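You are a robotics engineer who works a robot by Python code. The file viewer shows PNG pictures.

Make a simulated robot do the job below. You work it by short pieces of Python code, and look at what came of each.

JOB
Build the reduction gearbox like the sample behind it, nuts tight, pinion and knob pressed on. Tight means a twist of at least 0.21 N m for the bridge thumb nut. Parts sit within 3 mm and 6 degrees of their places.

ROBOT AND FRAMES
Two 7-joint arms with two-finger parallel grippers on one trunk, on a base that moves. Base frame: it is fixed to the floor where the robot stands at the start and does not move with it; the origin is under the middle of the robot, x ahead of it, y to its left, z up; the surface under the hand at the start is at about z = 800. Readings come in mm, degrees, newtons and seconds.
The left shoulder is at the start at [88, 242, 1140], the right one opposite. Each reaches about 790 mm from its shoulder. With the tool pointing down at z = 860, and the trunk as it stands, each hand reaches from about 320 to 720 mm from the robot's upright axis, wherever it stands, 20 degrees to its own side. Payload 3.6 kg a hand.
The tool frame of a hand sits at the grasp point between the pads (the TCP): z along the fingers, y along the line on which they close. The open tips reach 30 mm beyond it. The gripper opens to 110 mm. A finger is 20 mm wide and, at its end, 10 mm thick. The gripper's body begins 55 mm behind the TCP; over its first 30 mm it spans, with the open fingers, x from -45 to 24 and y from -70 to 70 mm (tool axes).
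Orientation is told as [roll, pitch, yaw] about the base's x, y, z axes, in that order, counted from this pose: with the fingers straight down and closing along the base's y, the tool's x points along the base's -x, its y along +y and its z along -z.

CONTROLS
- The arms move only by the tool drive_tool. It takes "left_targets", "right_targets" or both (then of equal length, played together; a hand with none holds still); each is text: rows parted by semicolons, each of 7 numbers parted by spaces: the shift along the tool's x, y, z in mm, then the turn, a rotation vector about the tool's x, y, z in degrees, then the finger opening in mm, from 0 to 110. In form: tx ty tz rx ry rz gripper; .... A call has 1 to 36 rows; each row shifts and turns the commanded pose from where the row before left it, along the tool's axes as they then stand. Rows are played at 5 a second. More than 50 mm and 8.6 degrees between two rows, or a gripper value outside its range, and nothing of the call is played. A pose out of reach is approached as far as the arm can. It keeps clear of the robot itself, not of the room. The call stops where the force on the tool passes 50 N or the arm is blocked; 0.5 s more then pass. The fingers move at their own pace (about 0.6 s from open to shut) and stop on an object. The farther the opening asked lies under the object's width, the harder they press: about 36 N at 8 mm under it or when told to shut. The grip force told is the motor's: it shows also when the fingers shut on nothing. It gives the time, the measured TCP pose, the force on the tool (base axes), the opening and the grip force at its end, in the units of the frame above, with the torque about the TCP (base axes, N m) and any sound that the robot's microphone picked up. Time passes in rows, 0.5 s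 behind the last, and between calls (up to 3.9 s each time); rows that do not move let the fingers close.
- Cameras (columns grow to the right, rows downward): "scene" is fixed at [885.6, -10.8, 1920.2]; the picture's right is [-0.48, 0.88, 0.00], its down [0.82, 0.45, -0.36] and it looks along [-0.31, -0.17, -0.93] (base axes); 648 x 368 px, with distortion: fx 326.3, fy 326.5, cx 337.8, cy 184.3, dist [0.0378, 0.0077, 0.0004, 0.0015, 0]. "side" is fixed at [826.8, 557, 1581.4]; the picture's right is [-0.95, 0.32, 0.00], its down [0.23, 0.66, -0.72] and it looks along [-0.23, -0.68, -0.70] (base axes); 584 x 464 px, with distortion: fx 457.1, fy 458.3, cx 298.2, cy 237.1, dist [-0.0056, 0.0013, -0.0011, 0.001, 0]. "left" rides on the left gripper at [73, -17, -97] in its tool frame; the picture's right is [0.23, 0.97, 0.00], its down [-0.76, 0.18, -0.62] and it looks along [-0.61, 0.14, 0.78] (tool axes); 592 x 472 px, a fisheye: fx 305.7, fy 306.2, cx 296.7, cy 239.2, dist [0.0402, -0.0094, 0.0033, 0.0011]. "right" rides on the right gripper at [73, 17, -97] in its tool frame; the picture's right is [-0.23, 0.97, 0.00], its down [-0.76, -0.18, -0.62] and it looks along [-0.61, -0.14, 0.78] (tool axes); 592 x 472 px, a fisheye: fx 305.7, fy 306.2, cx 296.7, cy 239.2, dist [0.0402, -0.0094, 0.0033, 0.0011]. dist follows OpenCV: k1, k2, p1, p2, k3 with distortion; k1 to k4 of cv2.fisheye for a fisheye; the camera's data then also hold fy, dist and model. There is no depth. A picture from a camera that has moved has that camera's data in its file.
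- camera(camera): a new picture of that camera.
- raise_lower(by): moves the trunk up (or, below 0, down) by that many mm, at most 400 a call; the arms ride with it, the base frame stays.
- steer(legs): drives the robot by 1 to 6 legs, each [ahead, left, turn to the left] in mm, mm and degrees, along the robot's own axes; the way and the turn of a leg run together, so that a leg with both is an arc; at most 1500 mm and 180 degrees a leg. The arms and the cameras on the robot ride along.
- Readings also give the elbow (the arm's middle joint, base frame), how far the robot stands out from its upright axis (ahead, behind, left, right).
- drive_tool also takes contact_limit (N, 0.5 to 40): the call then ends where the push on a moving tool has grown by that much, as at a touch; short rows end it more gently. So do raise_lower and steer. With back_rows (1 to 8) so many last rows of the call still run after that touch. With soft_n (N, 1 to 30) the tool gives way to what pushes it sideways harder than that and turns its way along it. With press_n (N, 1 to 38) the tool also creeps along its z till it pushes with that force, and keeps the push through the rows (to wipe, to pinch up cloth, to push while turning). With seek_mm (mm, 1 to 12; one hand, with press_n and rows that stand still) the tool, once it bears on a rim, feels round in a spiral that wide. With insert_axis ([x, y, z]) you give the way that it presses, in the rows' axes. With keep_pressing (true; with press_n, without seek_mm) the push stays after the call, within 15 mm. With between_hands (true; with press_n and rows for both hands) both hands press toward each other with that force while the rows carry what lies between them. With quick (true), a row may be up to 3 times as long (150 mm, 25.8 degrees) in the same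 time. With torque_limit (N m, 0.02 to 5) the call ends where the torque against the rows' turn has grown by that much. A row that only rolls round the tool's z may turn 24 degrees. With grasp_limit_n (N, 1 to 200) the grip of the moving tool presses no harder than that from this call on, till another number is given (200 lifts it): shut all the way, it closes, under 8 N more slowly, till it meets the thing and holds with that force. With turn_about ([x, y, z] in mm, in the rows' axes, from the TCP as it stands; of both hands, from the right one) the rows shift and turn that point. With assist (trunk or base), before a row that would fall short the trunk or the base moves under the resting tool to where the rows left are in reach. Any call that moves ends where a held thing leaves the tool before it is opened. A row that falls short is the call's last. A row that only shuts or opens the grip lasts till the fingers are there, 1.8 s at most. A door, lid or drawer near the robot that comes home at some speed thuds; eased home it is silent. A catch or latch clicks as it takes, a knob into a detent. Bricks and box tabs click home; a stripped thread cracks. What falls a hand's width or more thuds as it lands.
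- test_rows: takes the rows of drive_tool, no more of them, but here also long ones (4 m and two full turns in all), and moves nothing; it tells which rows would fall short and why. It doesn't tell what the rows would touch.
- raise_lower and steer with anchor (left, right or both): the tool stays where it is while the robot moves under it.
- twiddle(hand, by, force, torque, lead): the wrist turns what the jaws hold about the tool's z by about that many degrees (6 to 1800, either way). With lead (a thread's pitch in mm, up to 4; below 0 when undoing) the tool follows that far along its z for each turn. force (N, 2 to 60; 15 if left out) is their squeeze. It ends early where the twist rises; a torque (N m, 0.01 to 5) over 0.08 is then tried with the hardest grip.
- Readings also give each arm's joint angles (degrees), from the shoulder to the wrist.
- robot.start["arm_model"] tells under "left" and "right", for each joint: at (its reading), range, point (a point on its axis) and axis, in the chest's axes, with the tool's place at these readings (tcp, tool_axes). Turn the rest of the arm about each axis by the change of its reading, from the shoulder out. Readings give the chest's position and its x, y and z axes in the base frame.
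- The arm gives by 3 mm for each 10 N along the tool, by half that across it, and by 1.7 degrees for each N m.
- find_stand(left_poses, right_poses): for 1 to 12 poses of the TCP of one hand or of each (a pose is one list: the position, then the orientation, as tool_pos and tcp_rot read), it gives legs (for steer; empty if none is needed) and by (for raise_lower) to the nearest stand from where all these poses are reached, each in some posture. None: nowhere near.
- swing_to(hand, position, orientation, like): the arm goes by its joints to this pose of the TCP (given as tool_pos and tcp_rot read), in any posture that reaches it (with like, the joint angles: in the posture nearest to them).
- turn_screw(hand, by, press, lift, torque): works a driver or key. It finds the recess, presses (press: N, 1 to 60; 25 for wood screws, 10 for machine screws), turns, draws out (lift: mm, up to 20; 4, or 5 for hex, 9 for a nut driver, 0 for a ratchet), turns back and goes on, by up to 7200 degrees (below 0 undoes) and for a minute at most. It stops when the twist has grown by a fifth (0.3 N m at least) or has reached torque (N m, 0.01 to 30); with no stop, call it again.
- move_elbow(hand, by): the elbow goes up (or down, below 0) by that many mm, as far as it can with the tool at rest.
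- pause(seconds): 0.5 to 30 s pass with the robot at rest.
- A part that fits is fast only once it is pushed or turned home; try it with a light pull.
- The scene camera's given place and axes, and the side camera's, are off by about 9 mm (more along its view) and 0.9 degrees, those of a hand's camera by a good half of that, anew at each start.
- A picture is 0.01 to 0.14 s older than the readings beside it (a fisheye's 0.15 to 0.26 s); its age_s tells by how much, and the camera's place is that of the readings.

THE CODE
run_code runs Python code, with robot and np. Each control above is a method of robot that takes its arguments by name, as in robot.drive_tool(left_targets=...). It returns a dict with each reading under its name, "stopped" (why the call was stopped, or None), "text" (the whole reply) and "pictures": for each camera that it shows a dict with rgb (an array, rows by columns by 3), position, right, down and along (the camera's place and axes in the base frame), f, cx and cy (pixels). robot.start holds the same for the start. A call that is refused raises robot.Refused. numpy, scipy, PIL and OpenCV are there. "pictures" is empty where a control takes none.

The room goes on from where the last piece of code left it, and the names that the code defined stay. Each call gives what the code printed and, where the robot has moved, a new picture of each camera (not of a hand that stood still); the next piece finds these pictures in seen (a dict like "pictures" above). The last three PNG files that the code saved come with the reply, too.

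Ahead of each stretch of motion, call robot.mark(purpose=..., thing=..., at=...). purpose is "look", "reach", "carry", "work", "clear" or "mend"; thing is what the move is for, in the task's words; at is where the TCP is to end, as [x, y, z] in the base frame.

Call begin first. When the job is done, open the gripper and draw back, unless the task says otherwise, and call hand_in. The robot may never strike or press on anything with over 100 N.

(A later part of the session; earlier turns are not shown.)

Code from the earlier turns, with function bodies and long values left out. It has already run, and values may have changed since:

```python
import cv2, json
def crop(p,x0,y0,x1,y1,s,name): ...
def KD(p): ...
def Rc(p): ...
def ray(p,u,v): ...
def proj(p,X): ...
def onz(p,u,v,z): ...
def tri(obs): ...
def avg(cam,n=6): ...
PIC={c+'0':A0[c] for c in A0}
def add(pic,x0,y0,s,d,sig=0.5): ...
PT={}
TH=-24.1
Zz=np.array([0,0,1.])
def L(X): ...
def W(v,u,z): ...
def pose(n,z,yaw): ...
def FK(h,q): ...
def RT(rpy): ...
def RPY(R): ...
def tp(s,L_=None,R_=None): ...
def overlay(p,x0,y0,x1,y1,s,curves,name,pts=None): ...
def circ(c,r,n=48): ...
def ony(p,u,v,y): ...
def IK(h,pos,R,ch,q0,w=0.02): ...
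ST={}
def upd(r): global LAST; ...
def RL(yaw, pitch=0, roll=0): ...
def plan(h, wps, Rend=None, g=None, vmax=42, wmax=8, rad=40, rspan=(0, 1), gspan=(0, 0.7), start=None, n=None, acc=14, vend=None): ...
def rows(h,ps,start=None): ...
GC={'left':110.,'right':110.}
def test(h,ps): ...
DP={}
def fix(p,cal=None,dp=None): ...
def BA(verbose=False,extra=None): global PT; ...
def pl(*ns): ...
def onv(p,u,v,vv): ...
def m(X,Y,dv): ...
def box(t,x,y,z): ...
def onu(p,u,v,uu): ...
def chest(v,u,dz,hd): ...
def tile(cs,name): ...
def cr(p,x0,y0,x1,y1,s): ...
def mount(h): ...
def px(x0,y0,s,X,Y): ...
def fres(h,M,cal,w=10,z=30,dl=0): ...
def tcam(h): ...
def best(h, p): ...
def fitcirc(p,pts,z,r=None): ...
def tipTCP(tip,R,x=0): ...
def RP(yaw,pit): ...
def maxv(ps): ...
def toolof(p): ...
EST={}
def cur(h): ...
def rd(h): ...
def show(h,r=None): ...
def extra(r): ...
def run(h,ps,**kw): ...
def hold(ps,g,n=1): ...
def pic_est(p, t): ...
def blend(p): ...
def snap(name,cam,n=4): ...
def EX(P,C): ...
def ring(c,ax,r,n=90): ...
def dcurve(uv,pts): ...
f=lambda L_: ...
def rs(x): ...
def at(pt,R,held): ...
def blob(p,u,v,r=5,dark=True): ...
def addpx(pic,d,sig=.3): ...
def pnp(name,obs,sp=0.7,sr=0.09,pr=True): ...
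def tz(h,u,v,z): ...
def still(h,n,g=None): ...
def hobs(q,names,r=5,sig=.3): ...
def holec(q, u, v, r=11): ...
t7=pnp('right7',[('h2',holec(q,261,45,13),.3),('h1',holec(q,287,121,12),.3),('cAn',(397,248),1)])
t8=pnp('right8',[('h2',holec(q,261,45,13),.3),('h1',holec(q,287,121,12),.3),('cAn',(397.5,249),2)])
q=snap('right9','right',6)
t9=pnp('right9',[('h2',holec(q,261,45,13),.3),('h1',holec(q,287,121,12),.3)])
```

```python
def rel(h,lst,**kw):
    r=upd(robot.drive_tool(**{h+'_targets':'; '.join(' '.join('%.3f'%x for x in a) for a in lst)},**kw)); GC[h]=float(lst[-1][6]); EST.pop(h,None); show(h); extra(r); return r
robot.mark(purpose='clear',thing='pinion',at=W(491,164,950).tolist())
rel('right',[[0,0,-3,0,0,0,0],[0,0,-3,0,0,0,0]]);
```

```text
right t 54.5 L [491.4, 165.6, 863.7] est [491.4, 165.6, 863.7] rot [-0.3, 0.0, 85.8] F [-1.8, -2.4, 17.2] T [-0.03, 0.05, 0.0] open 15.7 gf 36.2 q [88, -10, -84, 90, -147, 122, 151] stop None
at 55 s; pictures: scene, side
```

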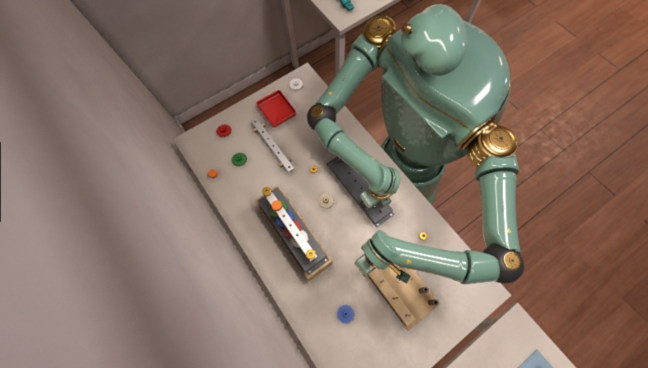

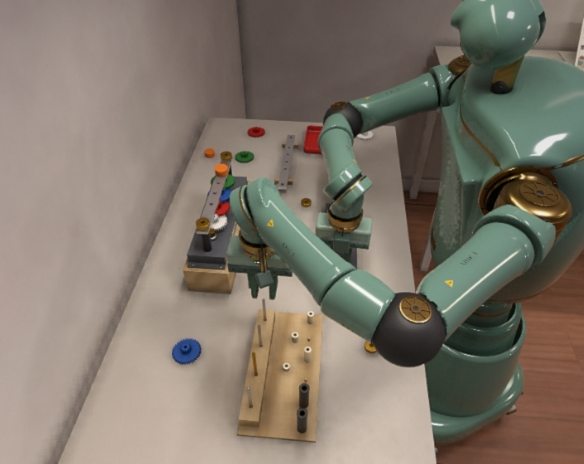

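```python
rel('right',[[0,0,-4,0,0,0,0],[0,0,-4.5,0,0,0,0]])
q=snap('right10','right',6)
tile([cr(PIC['right9'],275,155,345,245,9),cr(q,275,155,345,245,9)],'a.png')
print(np.round(holec(q,261,45,13),2).tolist(),np.round(holec(q,287,121,12),2).tolist())
```

```text
right t 55.1 L [491.6, 165.6, 864.1] est [491.6, 165.6, 864.1] rot [-0.1, 0.1, 85.9] F [-1.7, 0.0, -0.4] T [-0.02, 0.05, 0.01] open 15.7 gf 35.9 q [88, -10, -84, 90, -147, 122, 151] stop None
[259.32, 45.69] [286.48, 122.49]
at 55 s; pictures: scene, side, a.png
```

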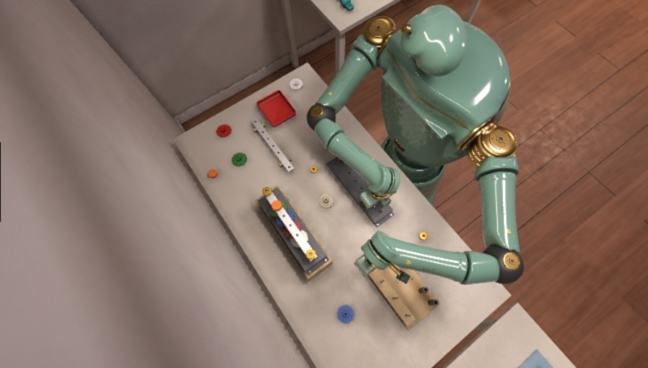

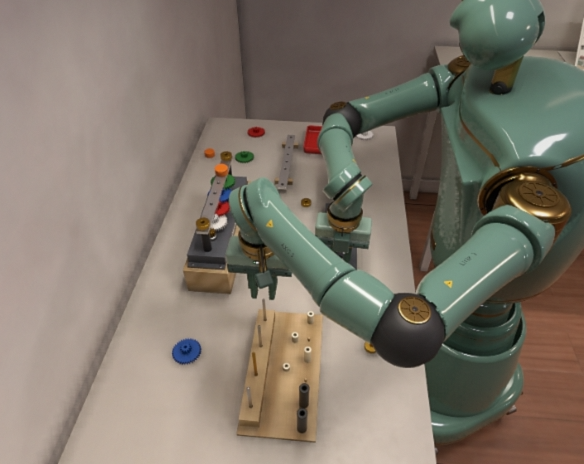

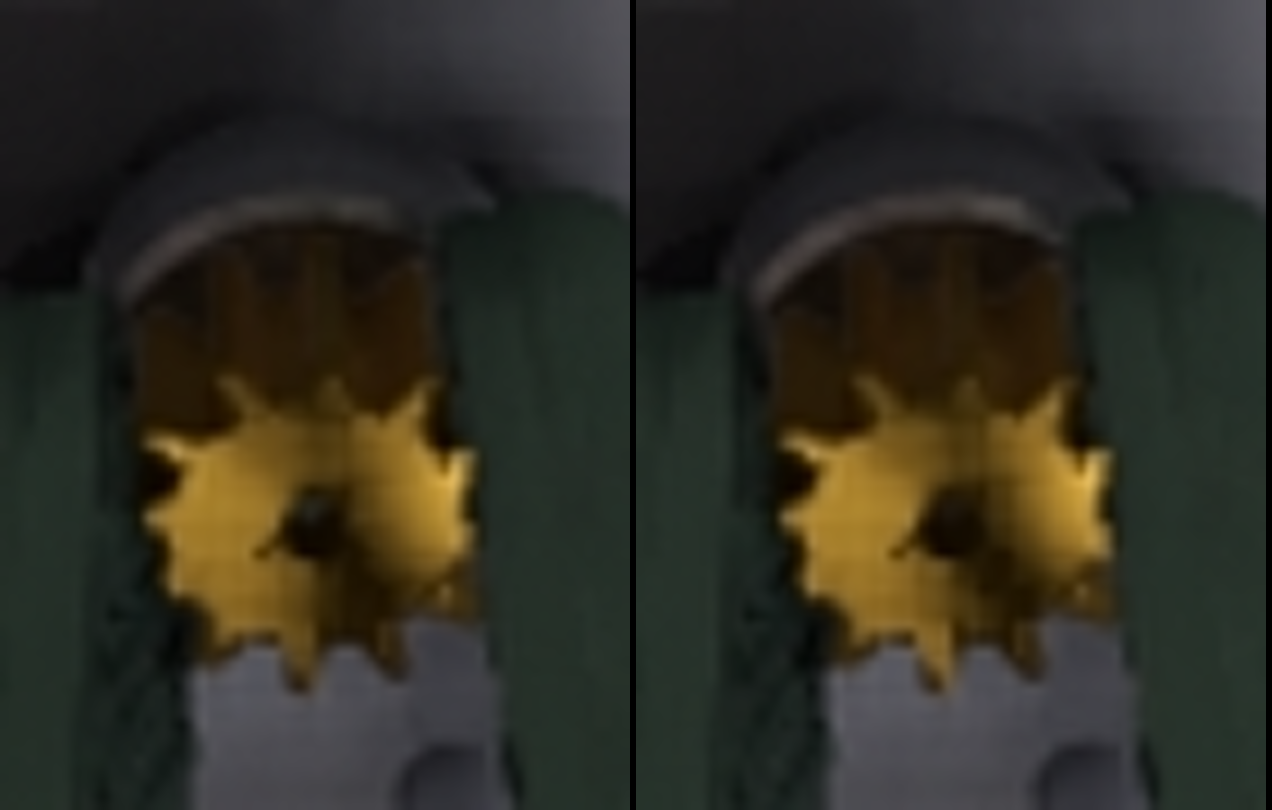

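```python
rel('right',[[0,0,-2.5,0,0,0,0]])
q=snap('right11','right',6)
tile([cr(PIC['right10'],275,155,345,245,9),cr(q,275,155,345,245,9)],'a.png')
print(np.round(holec(q,261,45,13),2).tolist(),np.round(holec(q,287,121,12),2).tolist())
```

```text
right t 55.7 L [491.2, 166.1, 866.3] est [491.2, 166.1, 866.3] rot [-0.1, 0.1, 85.9] F [-1.4, -0.3, -2.1] T [-0.01, 0.08, -0.02] open 15.7 gf 36.2 q [89, -10, -84, 90, -147, 122, 150] stop None
[259.87, 45.48] [286.69, 121.77]
at 56 s; pictures: scene, side, a.png
```

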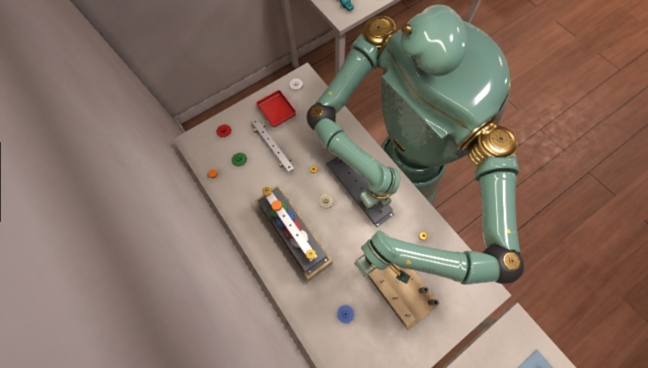

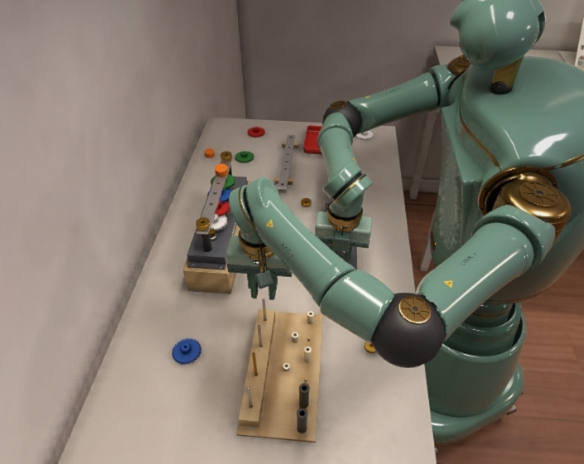

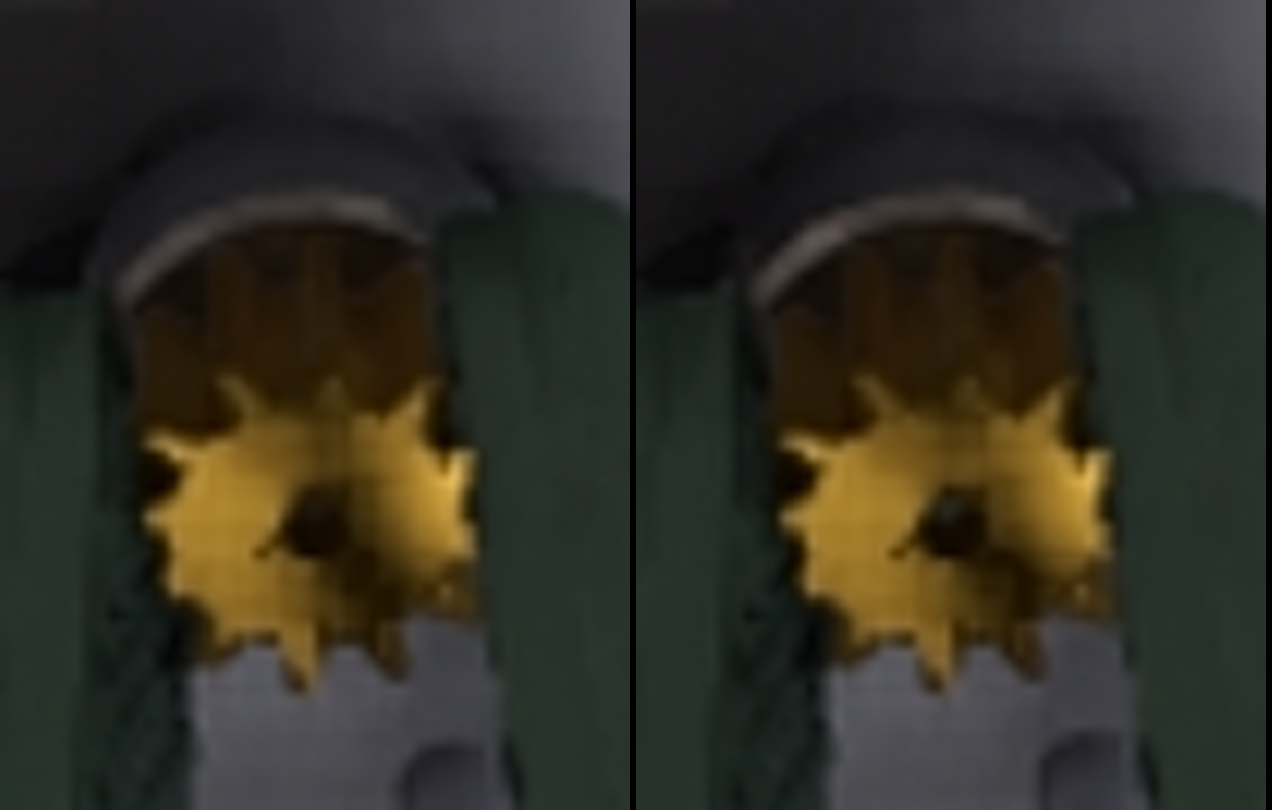

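```python
p,R=cur('right'); wg=L(PT['white'])
dn=p-Zz*2.0; ps=[(dn,R,0.),(dn,R,28.)]; GC['right']=28.
p0=L(dn)
ps+=plan('right',[p0+[0,0,85],(520,-80,960),(wg[0]+10,wg[1]+30,935),(wg[0],wg[1],885)],RL(90),g=74,rad=[40,80,50],start=(dn,R),gspan=(.3,.9),rspan=(.2,.8))
test('right',ps); run('right',ps)
q=snap('right12','right',6); crop(q,230,90,390,250,6,'a.png')
q=snap('left13','left',6)
```

```text
22 rows: every row is in reach
right t 60.8 L [420.4, -428.3, 885.0] est [422.0, -427.6, 885.0] rot [0.0, -0.2, 90.0] F [0.3, -0.3, -0.3] T [0.01, -0.02, 0.03] open 73.7 gf 0.1 q [86, 108, -82, 130, -120, 96, 84] stop None
at 61 s; pictures: scene, right, side, a.png
```

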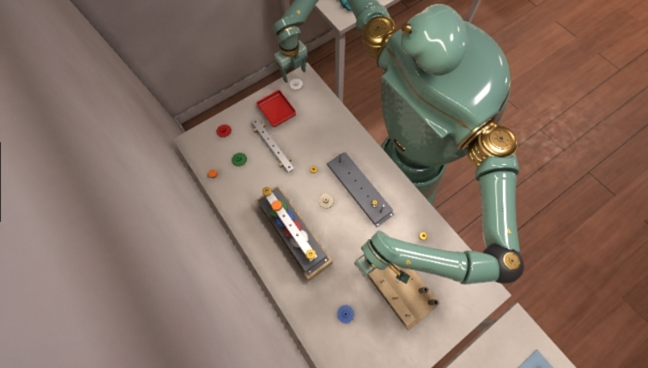

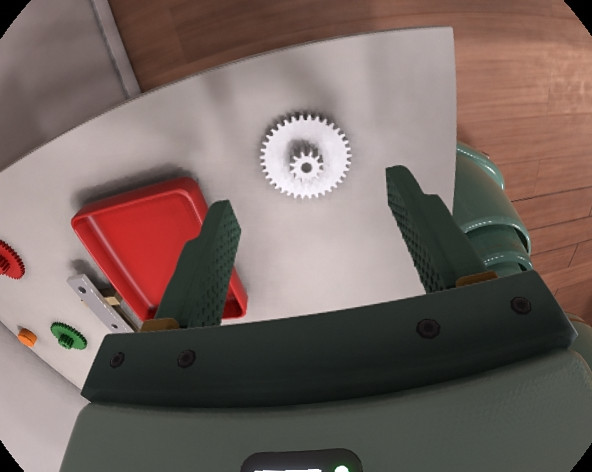

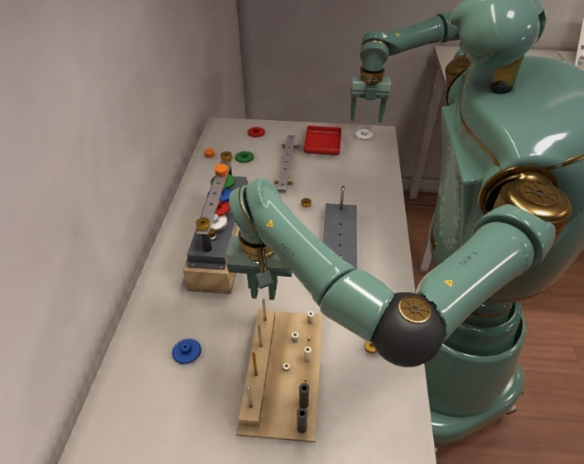

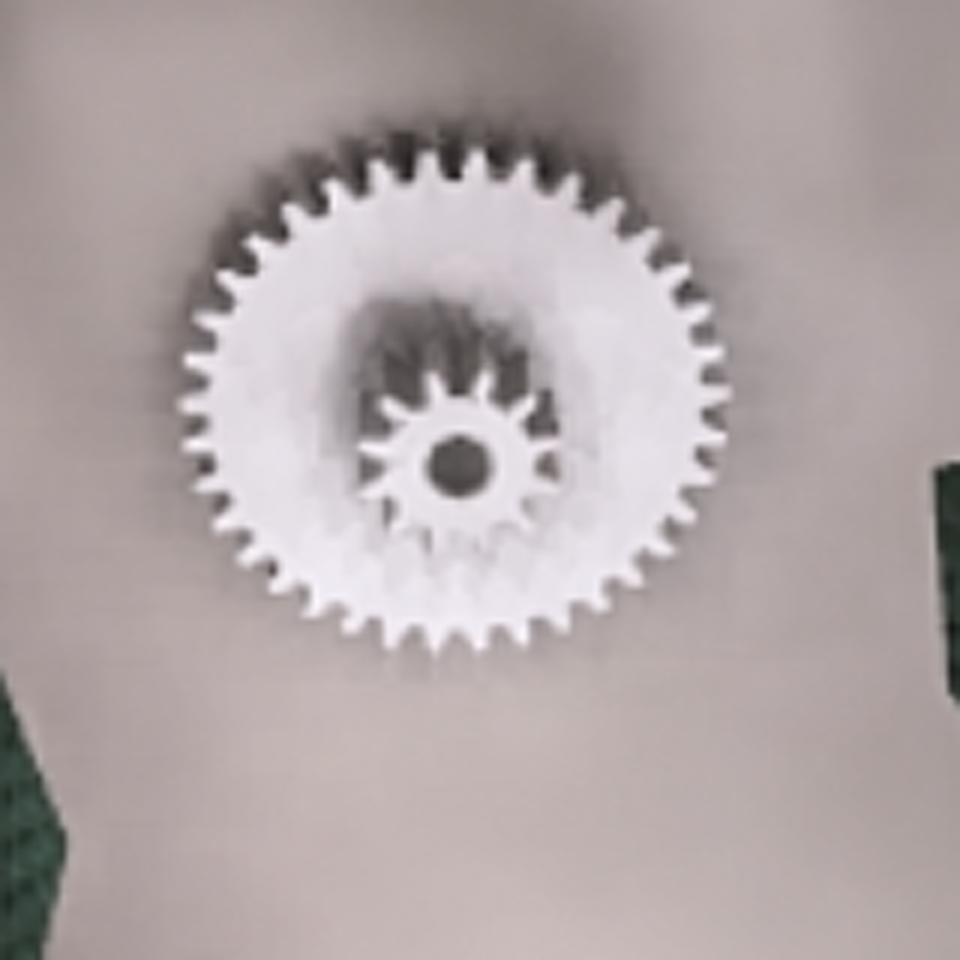

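```python
add('right12',230,90,6,dict(white=(459,466)),sig=.3)
def bright(q,n,r=5):
    return blob(q,*proj(fix(q),PT[n])[0],r,dark=False)
q=PIC['left13']; p=fix(q)
obs=[('r1t',bright(q,'r1t',3),.4),('r2t',bright(q,'r2t',4),.4)]+hobs(q,['sp1','sp2','sp3'],5)
EST['left']=pnp('left13',obs); r1=L(PT['r1t']); print(L(EST['left'][0]),r1,L(PT['r1b']))
robot.mark(purpose='reach',thing='steel shaft',at=W(r1[0],r1[1],880).tolist())
ps=plan('left',[(r1[0],r1[1],915),(r1[0],r1[1],880)],RL(-90),vmax=16,acc=7,rad=8)
run('left',ps+hold(ps,0))
q=snap('left14','left',6); crop(q,230,120,360,300,6,'a.png')
```

```text
pnp [0.55, -0.03, -0.31] [-0.04, 0.03, -0.01] res [[-0.6, -0.8], [0.4, 0.1], [0.1, 0.3], [0.2, 0.2], [-0.1, -0.1]]
[635.3 316.4 933.6] [636.2 318.  892. ] [636.1 318.1 827. ]
left t 62.9 L [635.5, 317.7, 881.3] est [636.2, 318.0, 880.0] rot [0.1, -0.2, -89.9] F [-1.2, 0.2, 0.5] T [-0.03, -0.01, 0.02] open 5.0 gf 35.3 q [97, 52, -86, 100, 120, -108, -8] stop None
at 63 s; pictures: scene, left, side, a.png
```

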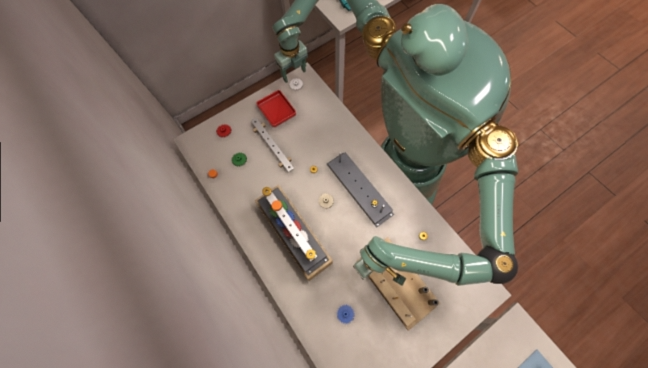

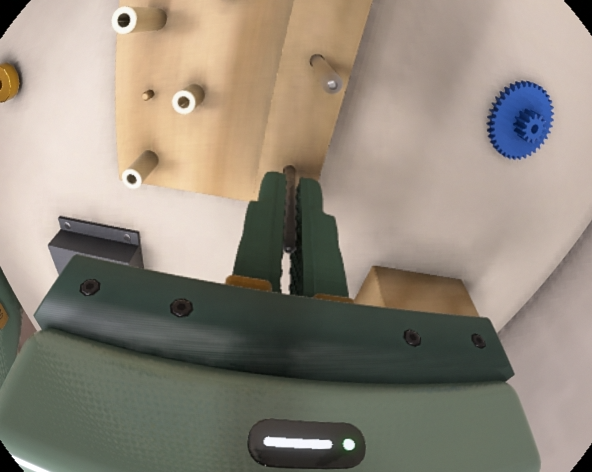

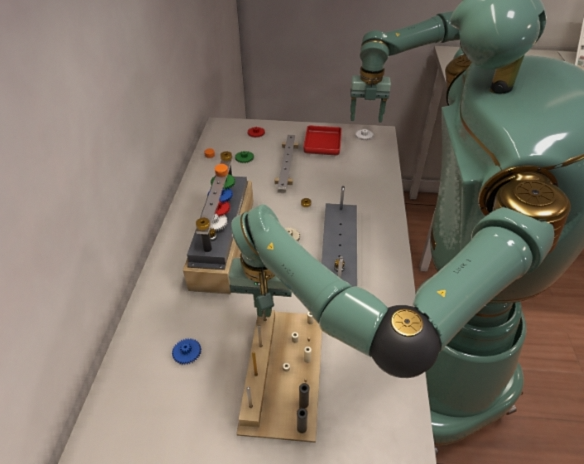

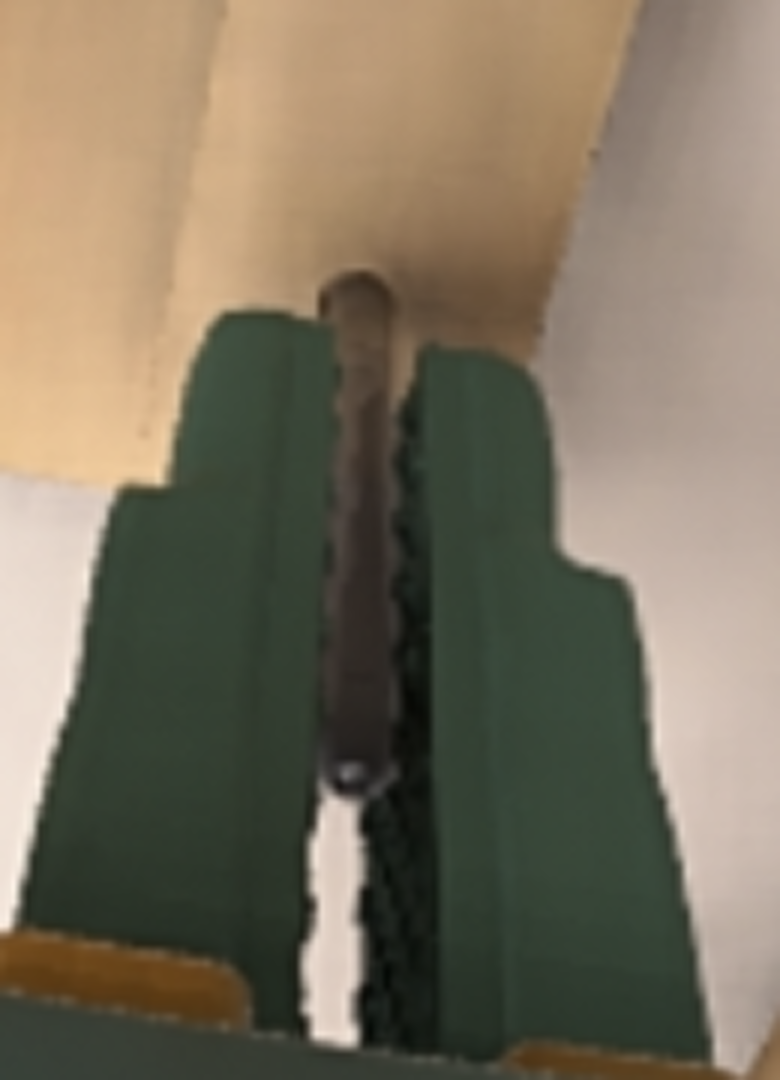

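```python
obs=[('r2t',bright(q,'r2t',4),.5)]+hobs(q,['sp1','sp2','sp3'],6)
t=pnp('left14',obs); EST['left']=t; print(L(t[0]))
zt=t[0][2]
print('top',np.round(tz('left',*px(230,120,6,351,776),zt-892),2).tolist(),'base',np.round(tz('left',*px(230,120,6,359,304),zt-827),2).tolist())
h3=L(PT['h3']); p0=L(t[0])
robot.mark(purpose='carry',thing='steel shaft',at=W(h3[0],h3[1],878).tolist())
ps=plan('left',[p0+[0,0,75],(570,140,965),(h3[0],h3[1],945),(h3[0],h3[1],910)],RL(-90),rad=[35,70,25],acc=11)
run('left',ps)
q=snap('left15','left',8); p=fix(q)
overlay(p,230,20,370,280,5,[([PT[n]],(255,0,0)) for n in['h1','h2','h3','h4']],'a.png');
```

```text
pnp [1.47, 0.4, -0.31] [0.06, 0.01, 0.11] res [[-0.0, 0.5], [0.0, -0.1], [0.0, -0.1], [0.0, -0.2]]
[636.5 317.9 880.9]
top [-0.9, 0.71, -11.13] base [0.29, -0.09, 53.87]
left t 66.1 L [490.2, 54.6, 911.3] est [490.3, 56.2, 910.0] rot [-0.2, -0.1, -89.8] F [0.2, -0.5, -0.4] T [-0.01, 0.03, -0.01] open 5.0 gf 35.9 q [110, 17, -96, 118, 125, -100, 41] stop None
at 66 s; pictures: scene, left, side, a.png
```

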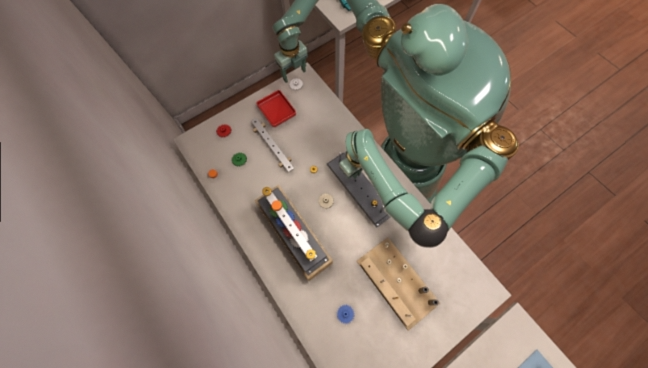

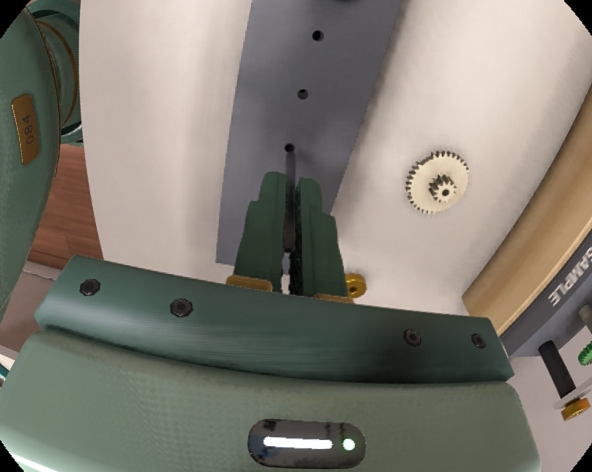

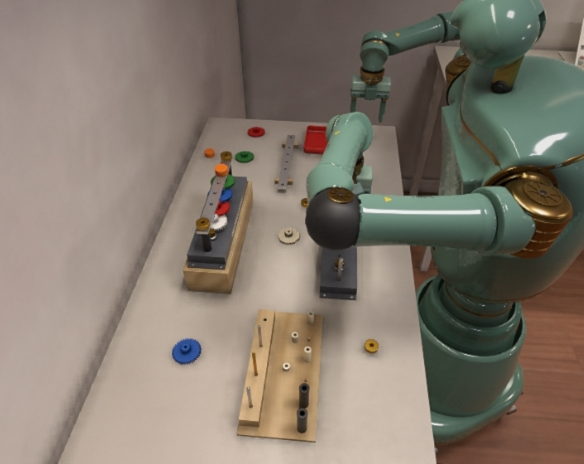

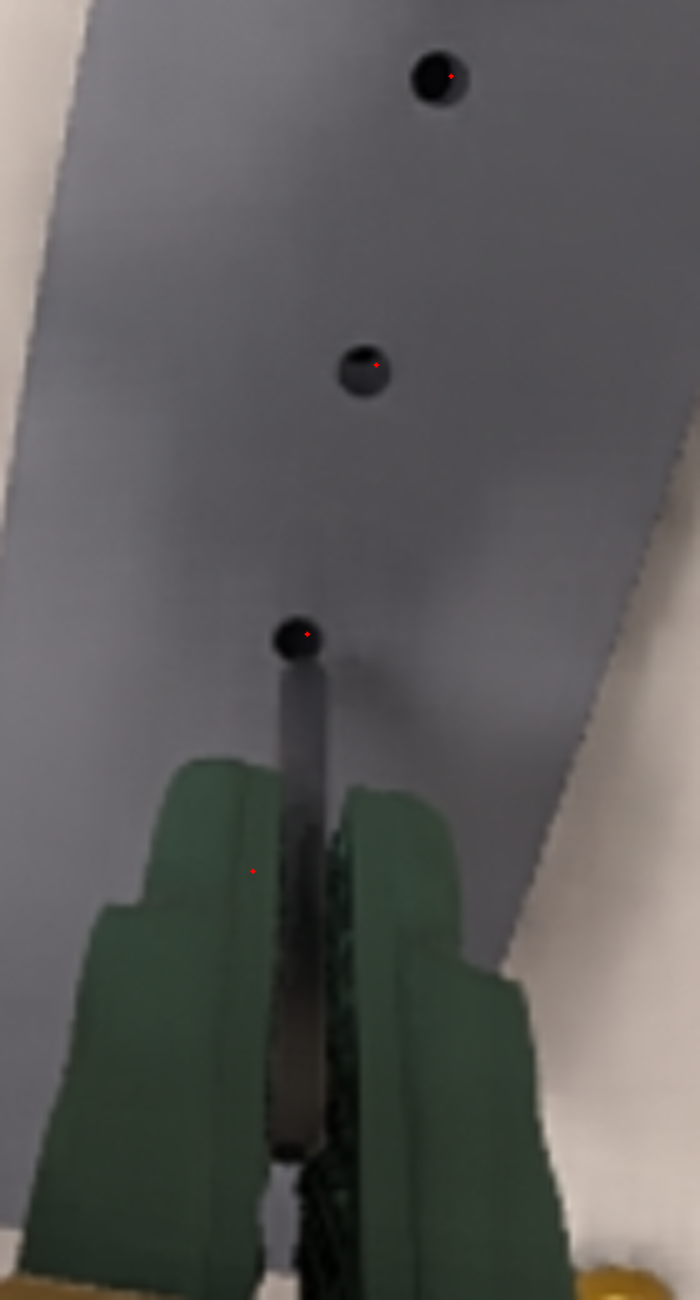

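```python
add('left15',230,20,5,dict(h1=(440,78),h2=(364,371),h3=(298,639)),sig=.3)
addpx('left15',dict(cream=blob(q,445.5,193,4)),.5)
tile([cr(q,270,135,310,185,18),cr(q,205,245,235,275,18)],'a.png')
addpx('left15',dict(cBn=(216,263)),1)
BA(False,EX); pl('h1','h2','h3','h4'); t=toolof(fix(q)); print(L(t[0]),RPY(t[1])-[0,0,TH],np.round(DP['left15'],2))
def tx(h,u,v,x):
    c=tcam(h); d=ray(c,u,v); o=c['position']; return o+d*(x-o[0])/d[0]
print(tx('left',*px(230,20,5,303,690),0.5),tx('left',*px(230,20,5,303,657),3.0),tx('left',*px(230,20,5,295,1145),-0.3))
```

```text
scene [11.05, -0.62, 12.07, -0.17, 0.33, -0.72]
side [-0.23, -4.13, -5.81, -0.36, 0.43, 0.17]
left [3.66, 2.5, -0.73, 0.25, -0.1, 0.37]
right [-4.85, -0.6, 2.45, 0.59, -0.2, -0.09]
resid [('side0', 'S1', [-0.1, -1.2]), ('left4', 'Rt_n', [-0.2, -1.2]), ('left6', 'Sc_f', [-1.6, -1.9])]
h1 [490.6, 127.8, 823.5]; h2 [490.4, 92.0, 823.5]; h3 [490.1, 56.0, 823.5]; h4 [490.3, 19.8, 823.5]; 
[491.2  55.5 910.6] [ -0.1  -0.1 -89.8] [ 0.9  0.1 -0.5  0.   0.   0. ]
[ 0.5  0.  71.2] [ 3.  -0.6 75.4] [ -0.3   0.8 -11.6]
at 66 s; pictures: a.png
```

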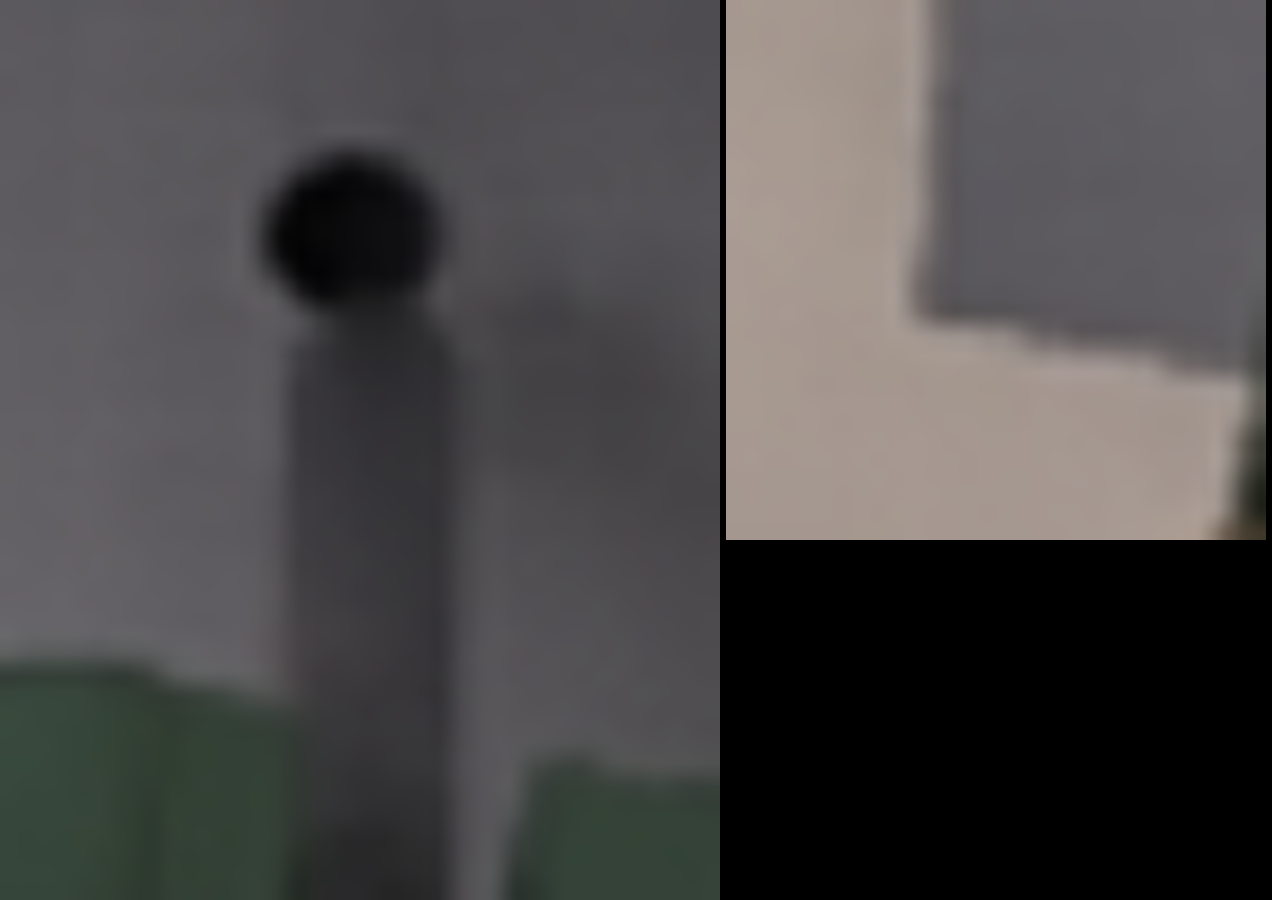

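```python
EST['left']=t; h3=L(PT['h3']); SB=np.array([0.5,-0.1,77]); R=t[1]
ps=plan('left',[at(h3+[0,0,6],R,SB),at(h3+[0,0,-27],R,SB)],vmax=4.5,acc=3,rad=2)
run('left',ps,contact_limit=6)
print('foot',L(cur('left')[0]+cur('left')[1]@SB))
q=snap('left16','left',4); crop(q,230,100,360,280,6,'a.png')
```

```text
left t 68.6 L [489.9, 54.5, 879.2] est [489.9, 54.5, 879.2] rot [-0.1, -0.2, -89.8] F [1.3, -0.4, 2.8] T [-0.06, -0.09, -0.02] open 5.0 gf 36.3 q [106, 17, -97, 118, 119, -100, 42] stop stopped in row 10 (left hand): the force on the tool changed by as much as was asked; the commanded pose now lies on the row's line, as far along as the tool got
  >> ["stopped in row 10 (left hand): the force on the tool changed by as much as was asked; the commanded pose now lies on the row's line, as far along as the tool got"]
foot [489.6  54.7 802.2]
at 69 s; pictures: scene, left, side, a.png
```

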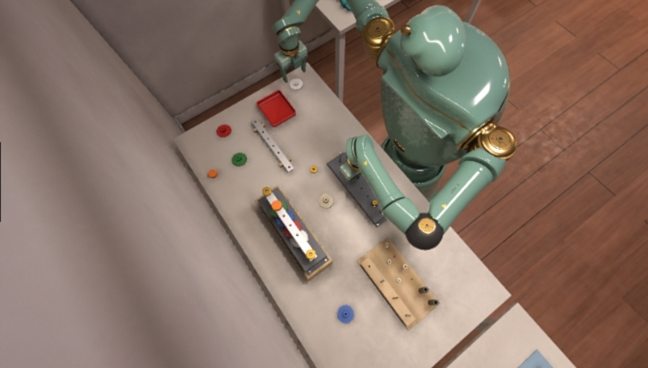

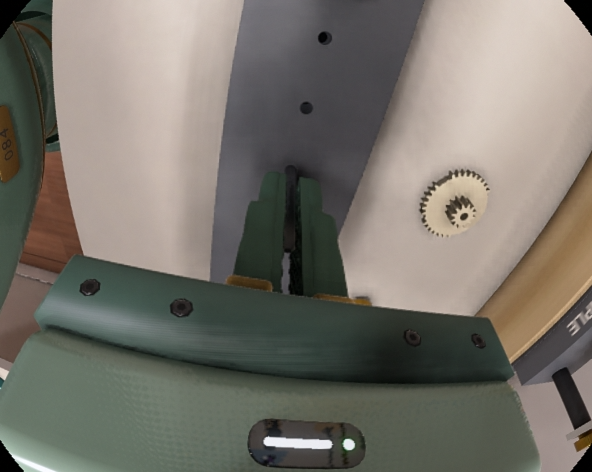

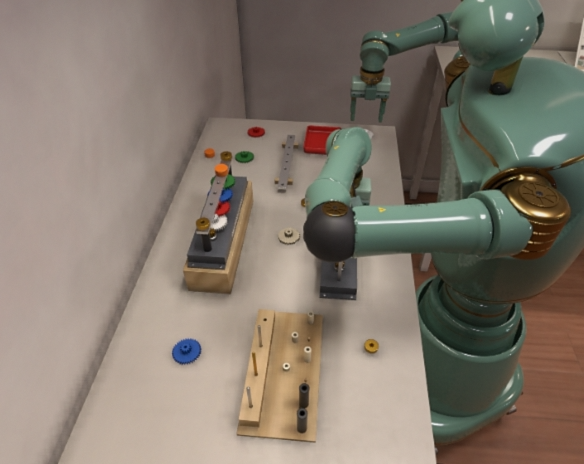

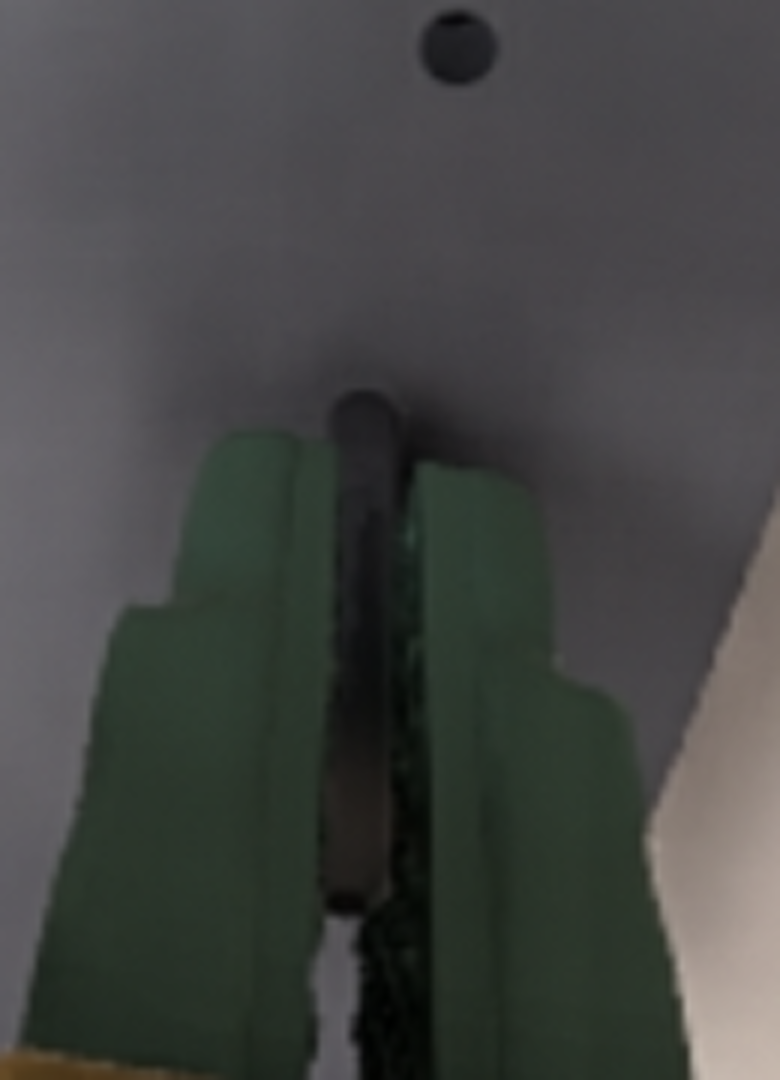

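```python
def leave(h,g1,up,wps,R,g2,rad,mark,**kw):
    p,Ra=cur(h); p0=L(p)
    robot.mark(purpose='clear',thing=mark[0],at=W(p0[0],p0[1],p0[2]+up).tolist())
    GC[h]=float(g1)
    kw.setdefault('gspan',(.3,.85)); kw.setdefault('rspan',(.2,.85))
    return [(p,Ra,float(g1))]+plan(h,[p0+[0,0,up]]+list(wps),R,g=g2,rad=rad,**kw)
r2=L(PT['r2t'])
ps=leave('left',20,70,[(600,260,950),(r2[0],r2[1],950),(r2[0],r2[1],930)],RL(-90),20,[20,80,18],['steel shaft'])
robot.mark(purpose='reach',thing='steel shaft',at=W(r2[0],r2[1],880).tolist())
run('left',ps)
q=snap('left17','left',6); p=fix(q)
overlay(p,100,0,400,240,4,[([PT[n]],(255,0,0)) for n in['r2t','r2b','r3t','r3b','sp1','sp2','sp3','sp4','po1','r1b']],'a.png');
```

```text
left t 72.6 L [635.4, 378.0, 930.8] est [636.0, 378.1, 930.0] rot [-0.3, 0.3, -89.8] F [-0.6, 1.1, -0.1] T [0.01, -0.02, -0.03] open 19.6 gf 0.1 q [105, 59, -87, 98, 130, -116, -13] stop None
at 73 s; pictures: scene, left, side, a.png
```

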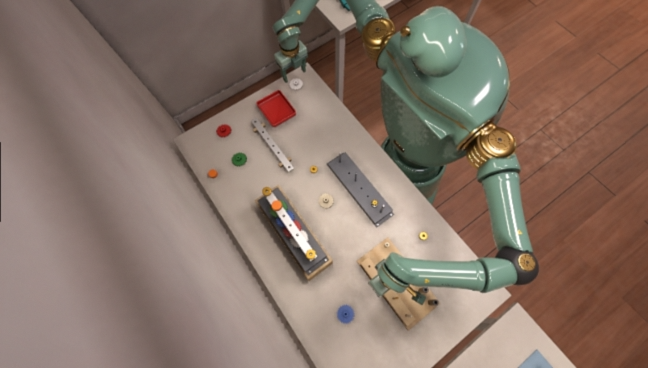

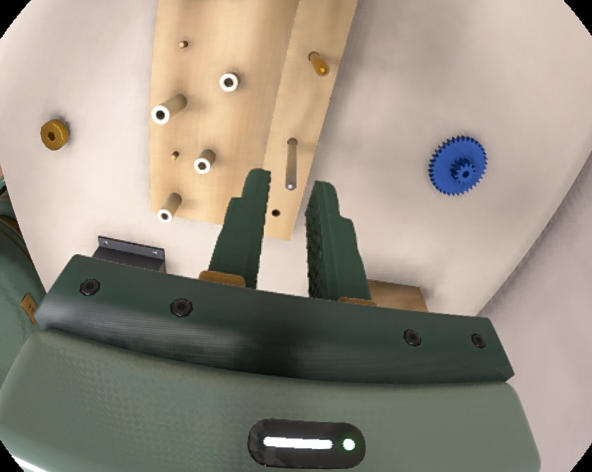

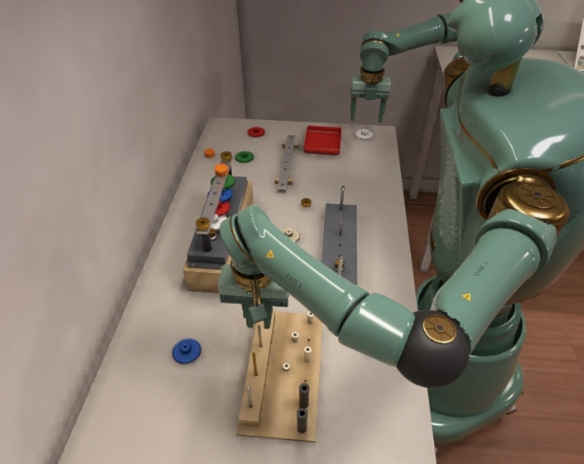

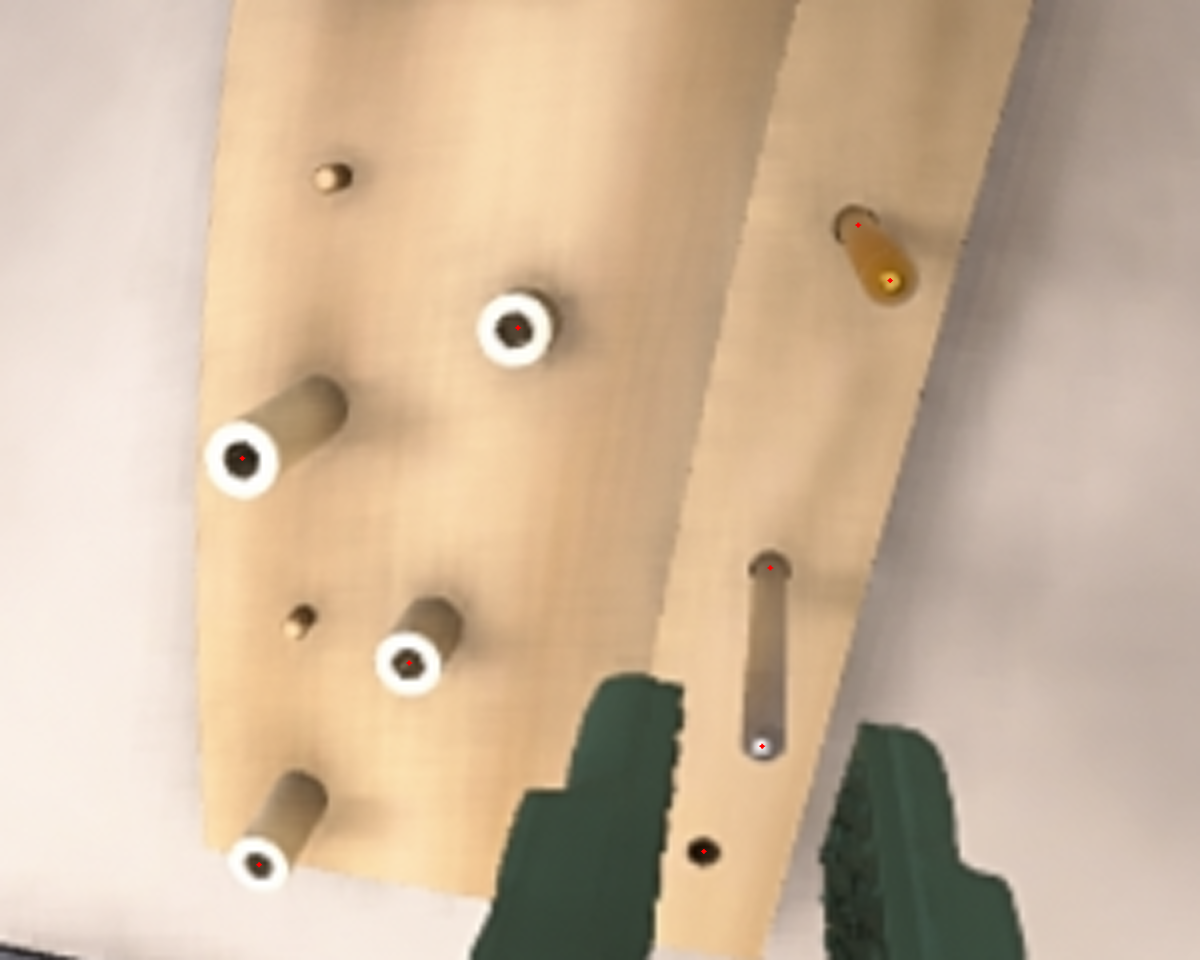

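```python
add('left17',100,0,4,dict(r2t=(762,747),r2b=(770,570),r3t=(890,280),r3b=(856,226),r1b=(703,852)),sig=.35)
addpx('left17',{n:o for n,o,s in hobs(q,['sp1','sp2','sp3','sp4'],6)})
addpx('left17',dict(nut2=blob(q,52,135.5,6),blue=blob(q,465,174,3)),.6)
BA(False,EX); pl('r2t','r2b','r3t','r3b','sp1','sp2','sp3','sp4','nut2','blue')
EST['left']=toolof(fix(q)); r2=L(PT['r2t'])
ps=plan('left',[(r2[0],r2[1],912),(r2[0],r2[1],880)],RL(-90),vmax=16,acc=7,rad=8)
run('left',ps+hold(ps,0))
q=snap('left18','left',6); crop(q,230,120,360,300,6,'b.png')
t=pnp('left18',hobs(q,['sp1','sp2','sp3','sp4'],6)); EST['left']=t; print(L(t[0]))
assert 4<ST['left_opening']<6.5
h2=L(PT['h2']); p0=L(t[0])
robot.mark(purpose='carry',thing='steel shaft',at=W(h2[0],h2[1],878).tolist())
ps=plan('left',[p0+[0,0,75],(580,175,965),(h2[0],h2[1],950),(h2[0],h2[1],914)],RL(-90),rad=[35,70,25],acc=11)
run('left',ps)
q=snap('left19','left',8); p=fix(q)
overlay(p,230,20,370,280,5,[([PT[n]],(255,0,0)) for n in['h1','h2','h3']],'a.png');
```

```text
scene [11.34, -0.59, 12.32, -0.16, 0.32, -0.72]
side [-0.24, -4.07, -5.28, -0.36, 0.43, 0.16]
left [3.67, 2.44, -0.76, 0.22, -0.1, 0.37]
right [-4.85, -0.6, 2.45, 0.59, -0.2, -0.09]
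resid [('side0', 'S1', [-0.1, -1.2]), ('left4', 'Rt_n', [-0.2, -1.1]), ('left6', 'Sc_f', [-1.7, -1.9])]
r2t [636.1, 378.1, 892.9]; r2b [636.1, 378.2, 827.7]; r3t [636.3, 438.0, 899.9]; r3b [636.4, 438.2, 827.2]; sp1 [546.1, 298.5, 831.1]; sp2 [573.6, 344.8, 822.1]; sp3 [546.2, 386.3, 840.4]; sp4 [584.2, 408.3, 813.6]; nut2 [423.0, 347.3, 810.3]; blue [783.0, 386.0, 815.2]; 
left t 74.5 L [635.7, 377.7, 880.8] est [636.1, 378.1, 880.0] rot [-0.1, -0.1, -89.9] F [0.3, 0.3, -0.1] T [0.0, 0.0, 0.05] open 5.0 gf 35.8 q [98, 59, -86, 98, 122, -108, -18] stop None
pnp [0.7, 0.25, 0.18] [-0.05, -0.01, -0.0] res [[-0.7, 0.8], [0.5, -0.5], [0.2, -0.1], [-0.2, 0.1]]
[636.4 377.9 880.7]
left t 77.6 L [489.3, 90.9, 911.9] est [490.4, 92.0, 914.0] rot [0.1, 0.2, -90.3] F [0.0, -1.0, 0.3] T [-0.0, 0.03, -0.02] open 5.0 gf 36.5 q [110, 24, -96, 123, 124, -101, 39] stop None
at 78 s; pictures: scene, left, side, b.png, a.png
```

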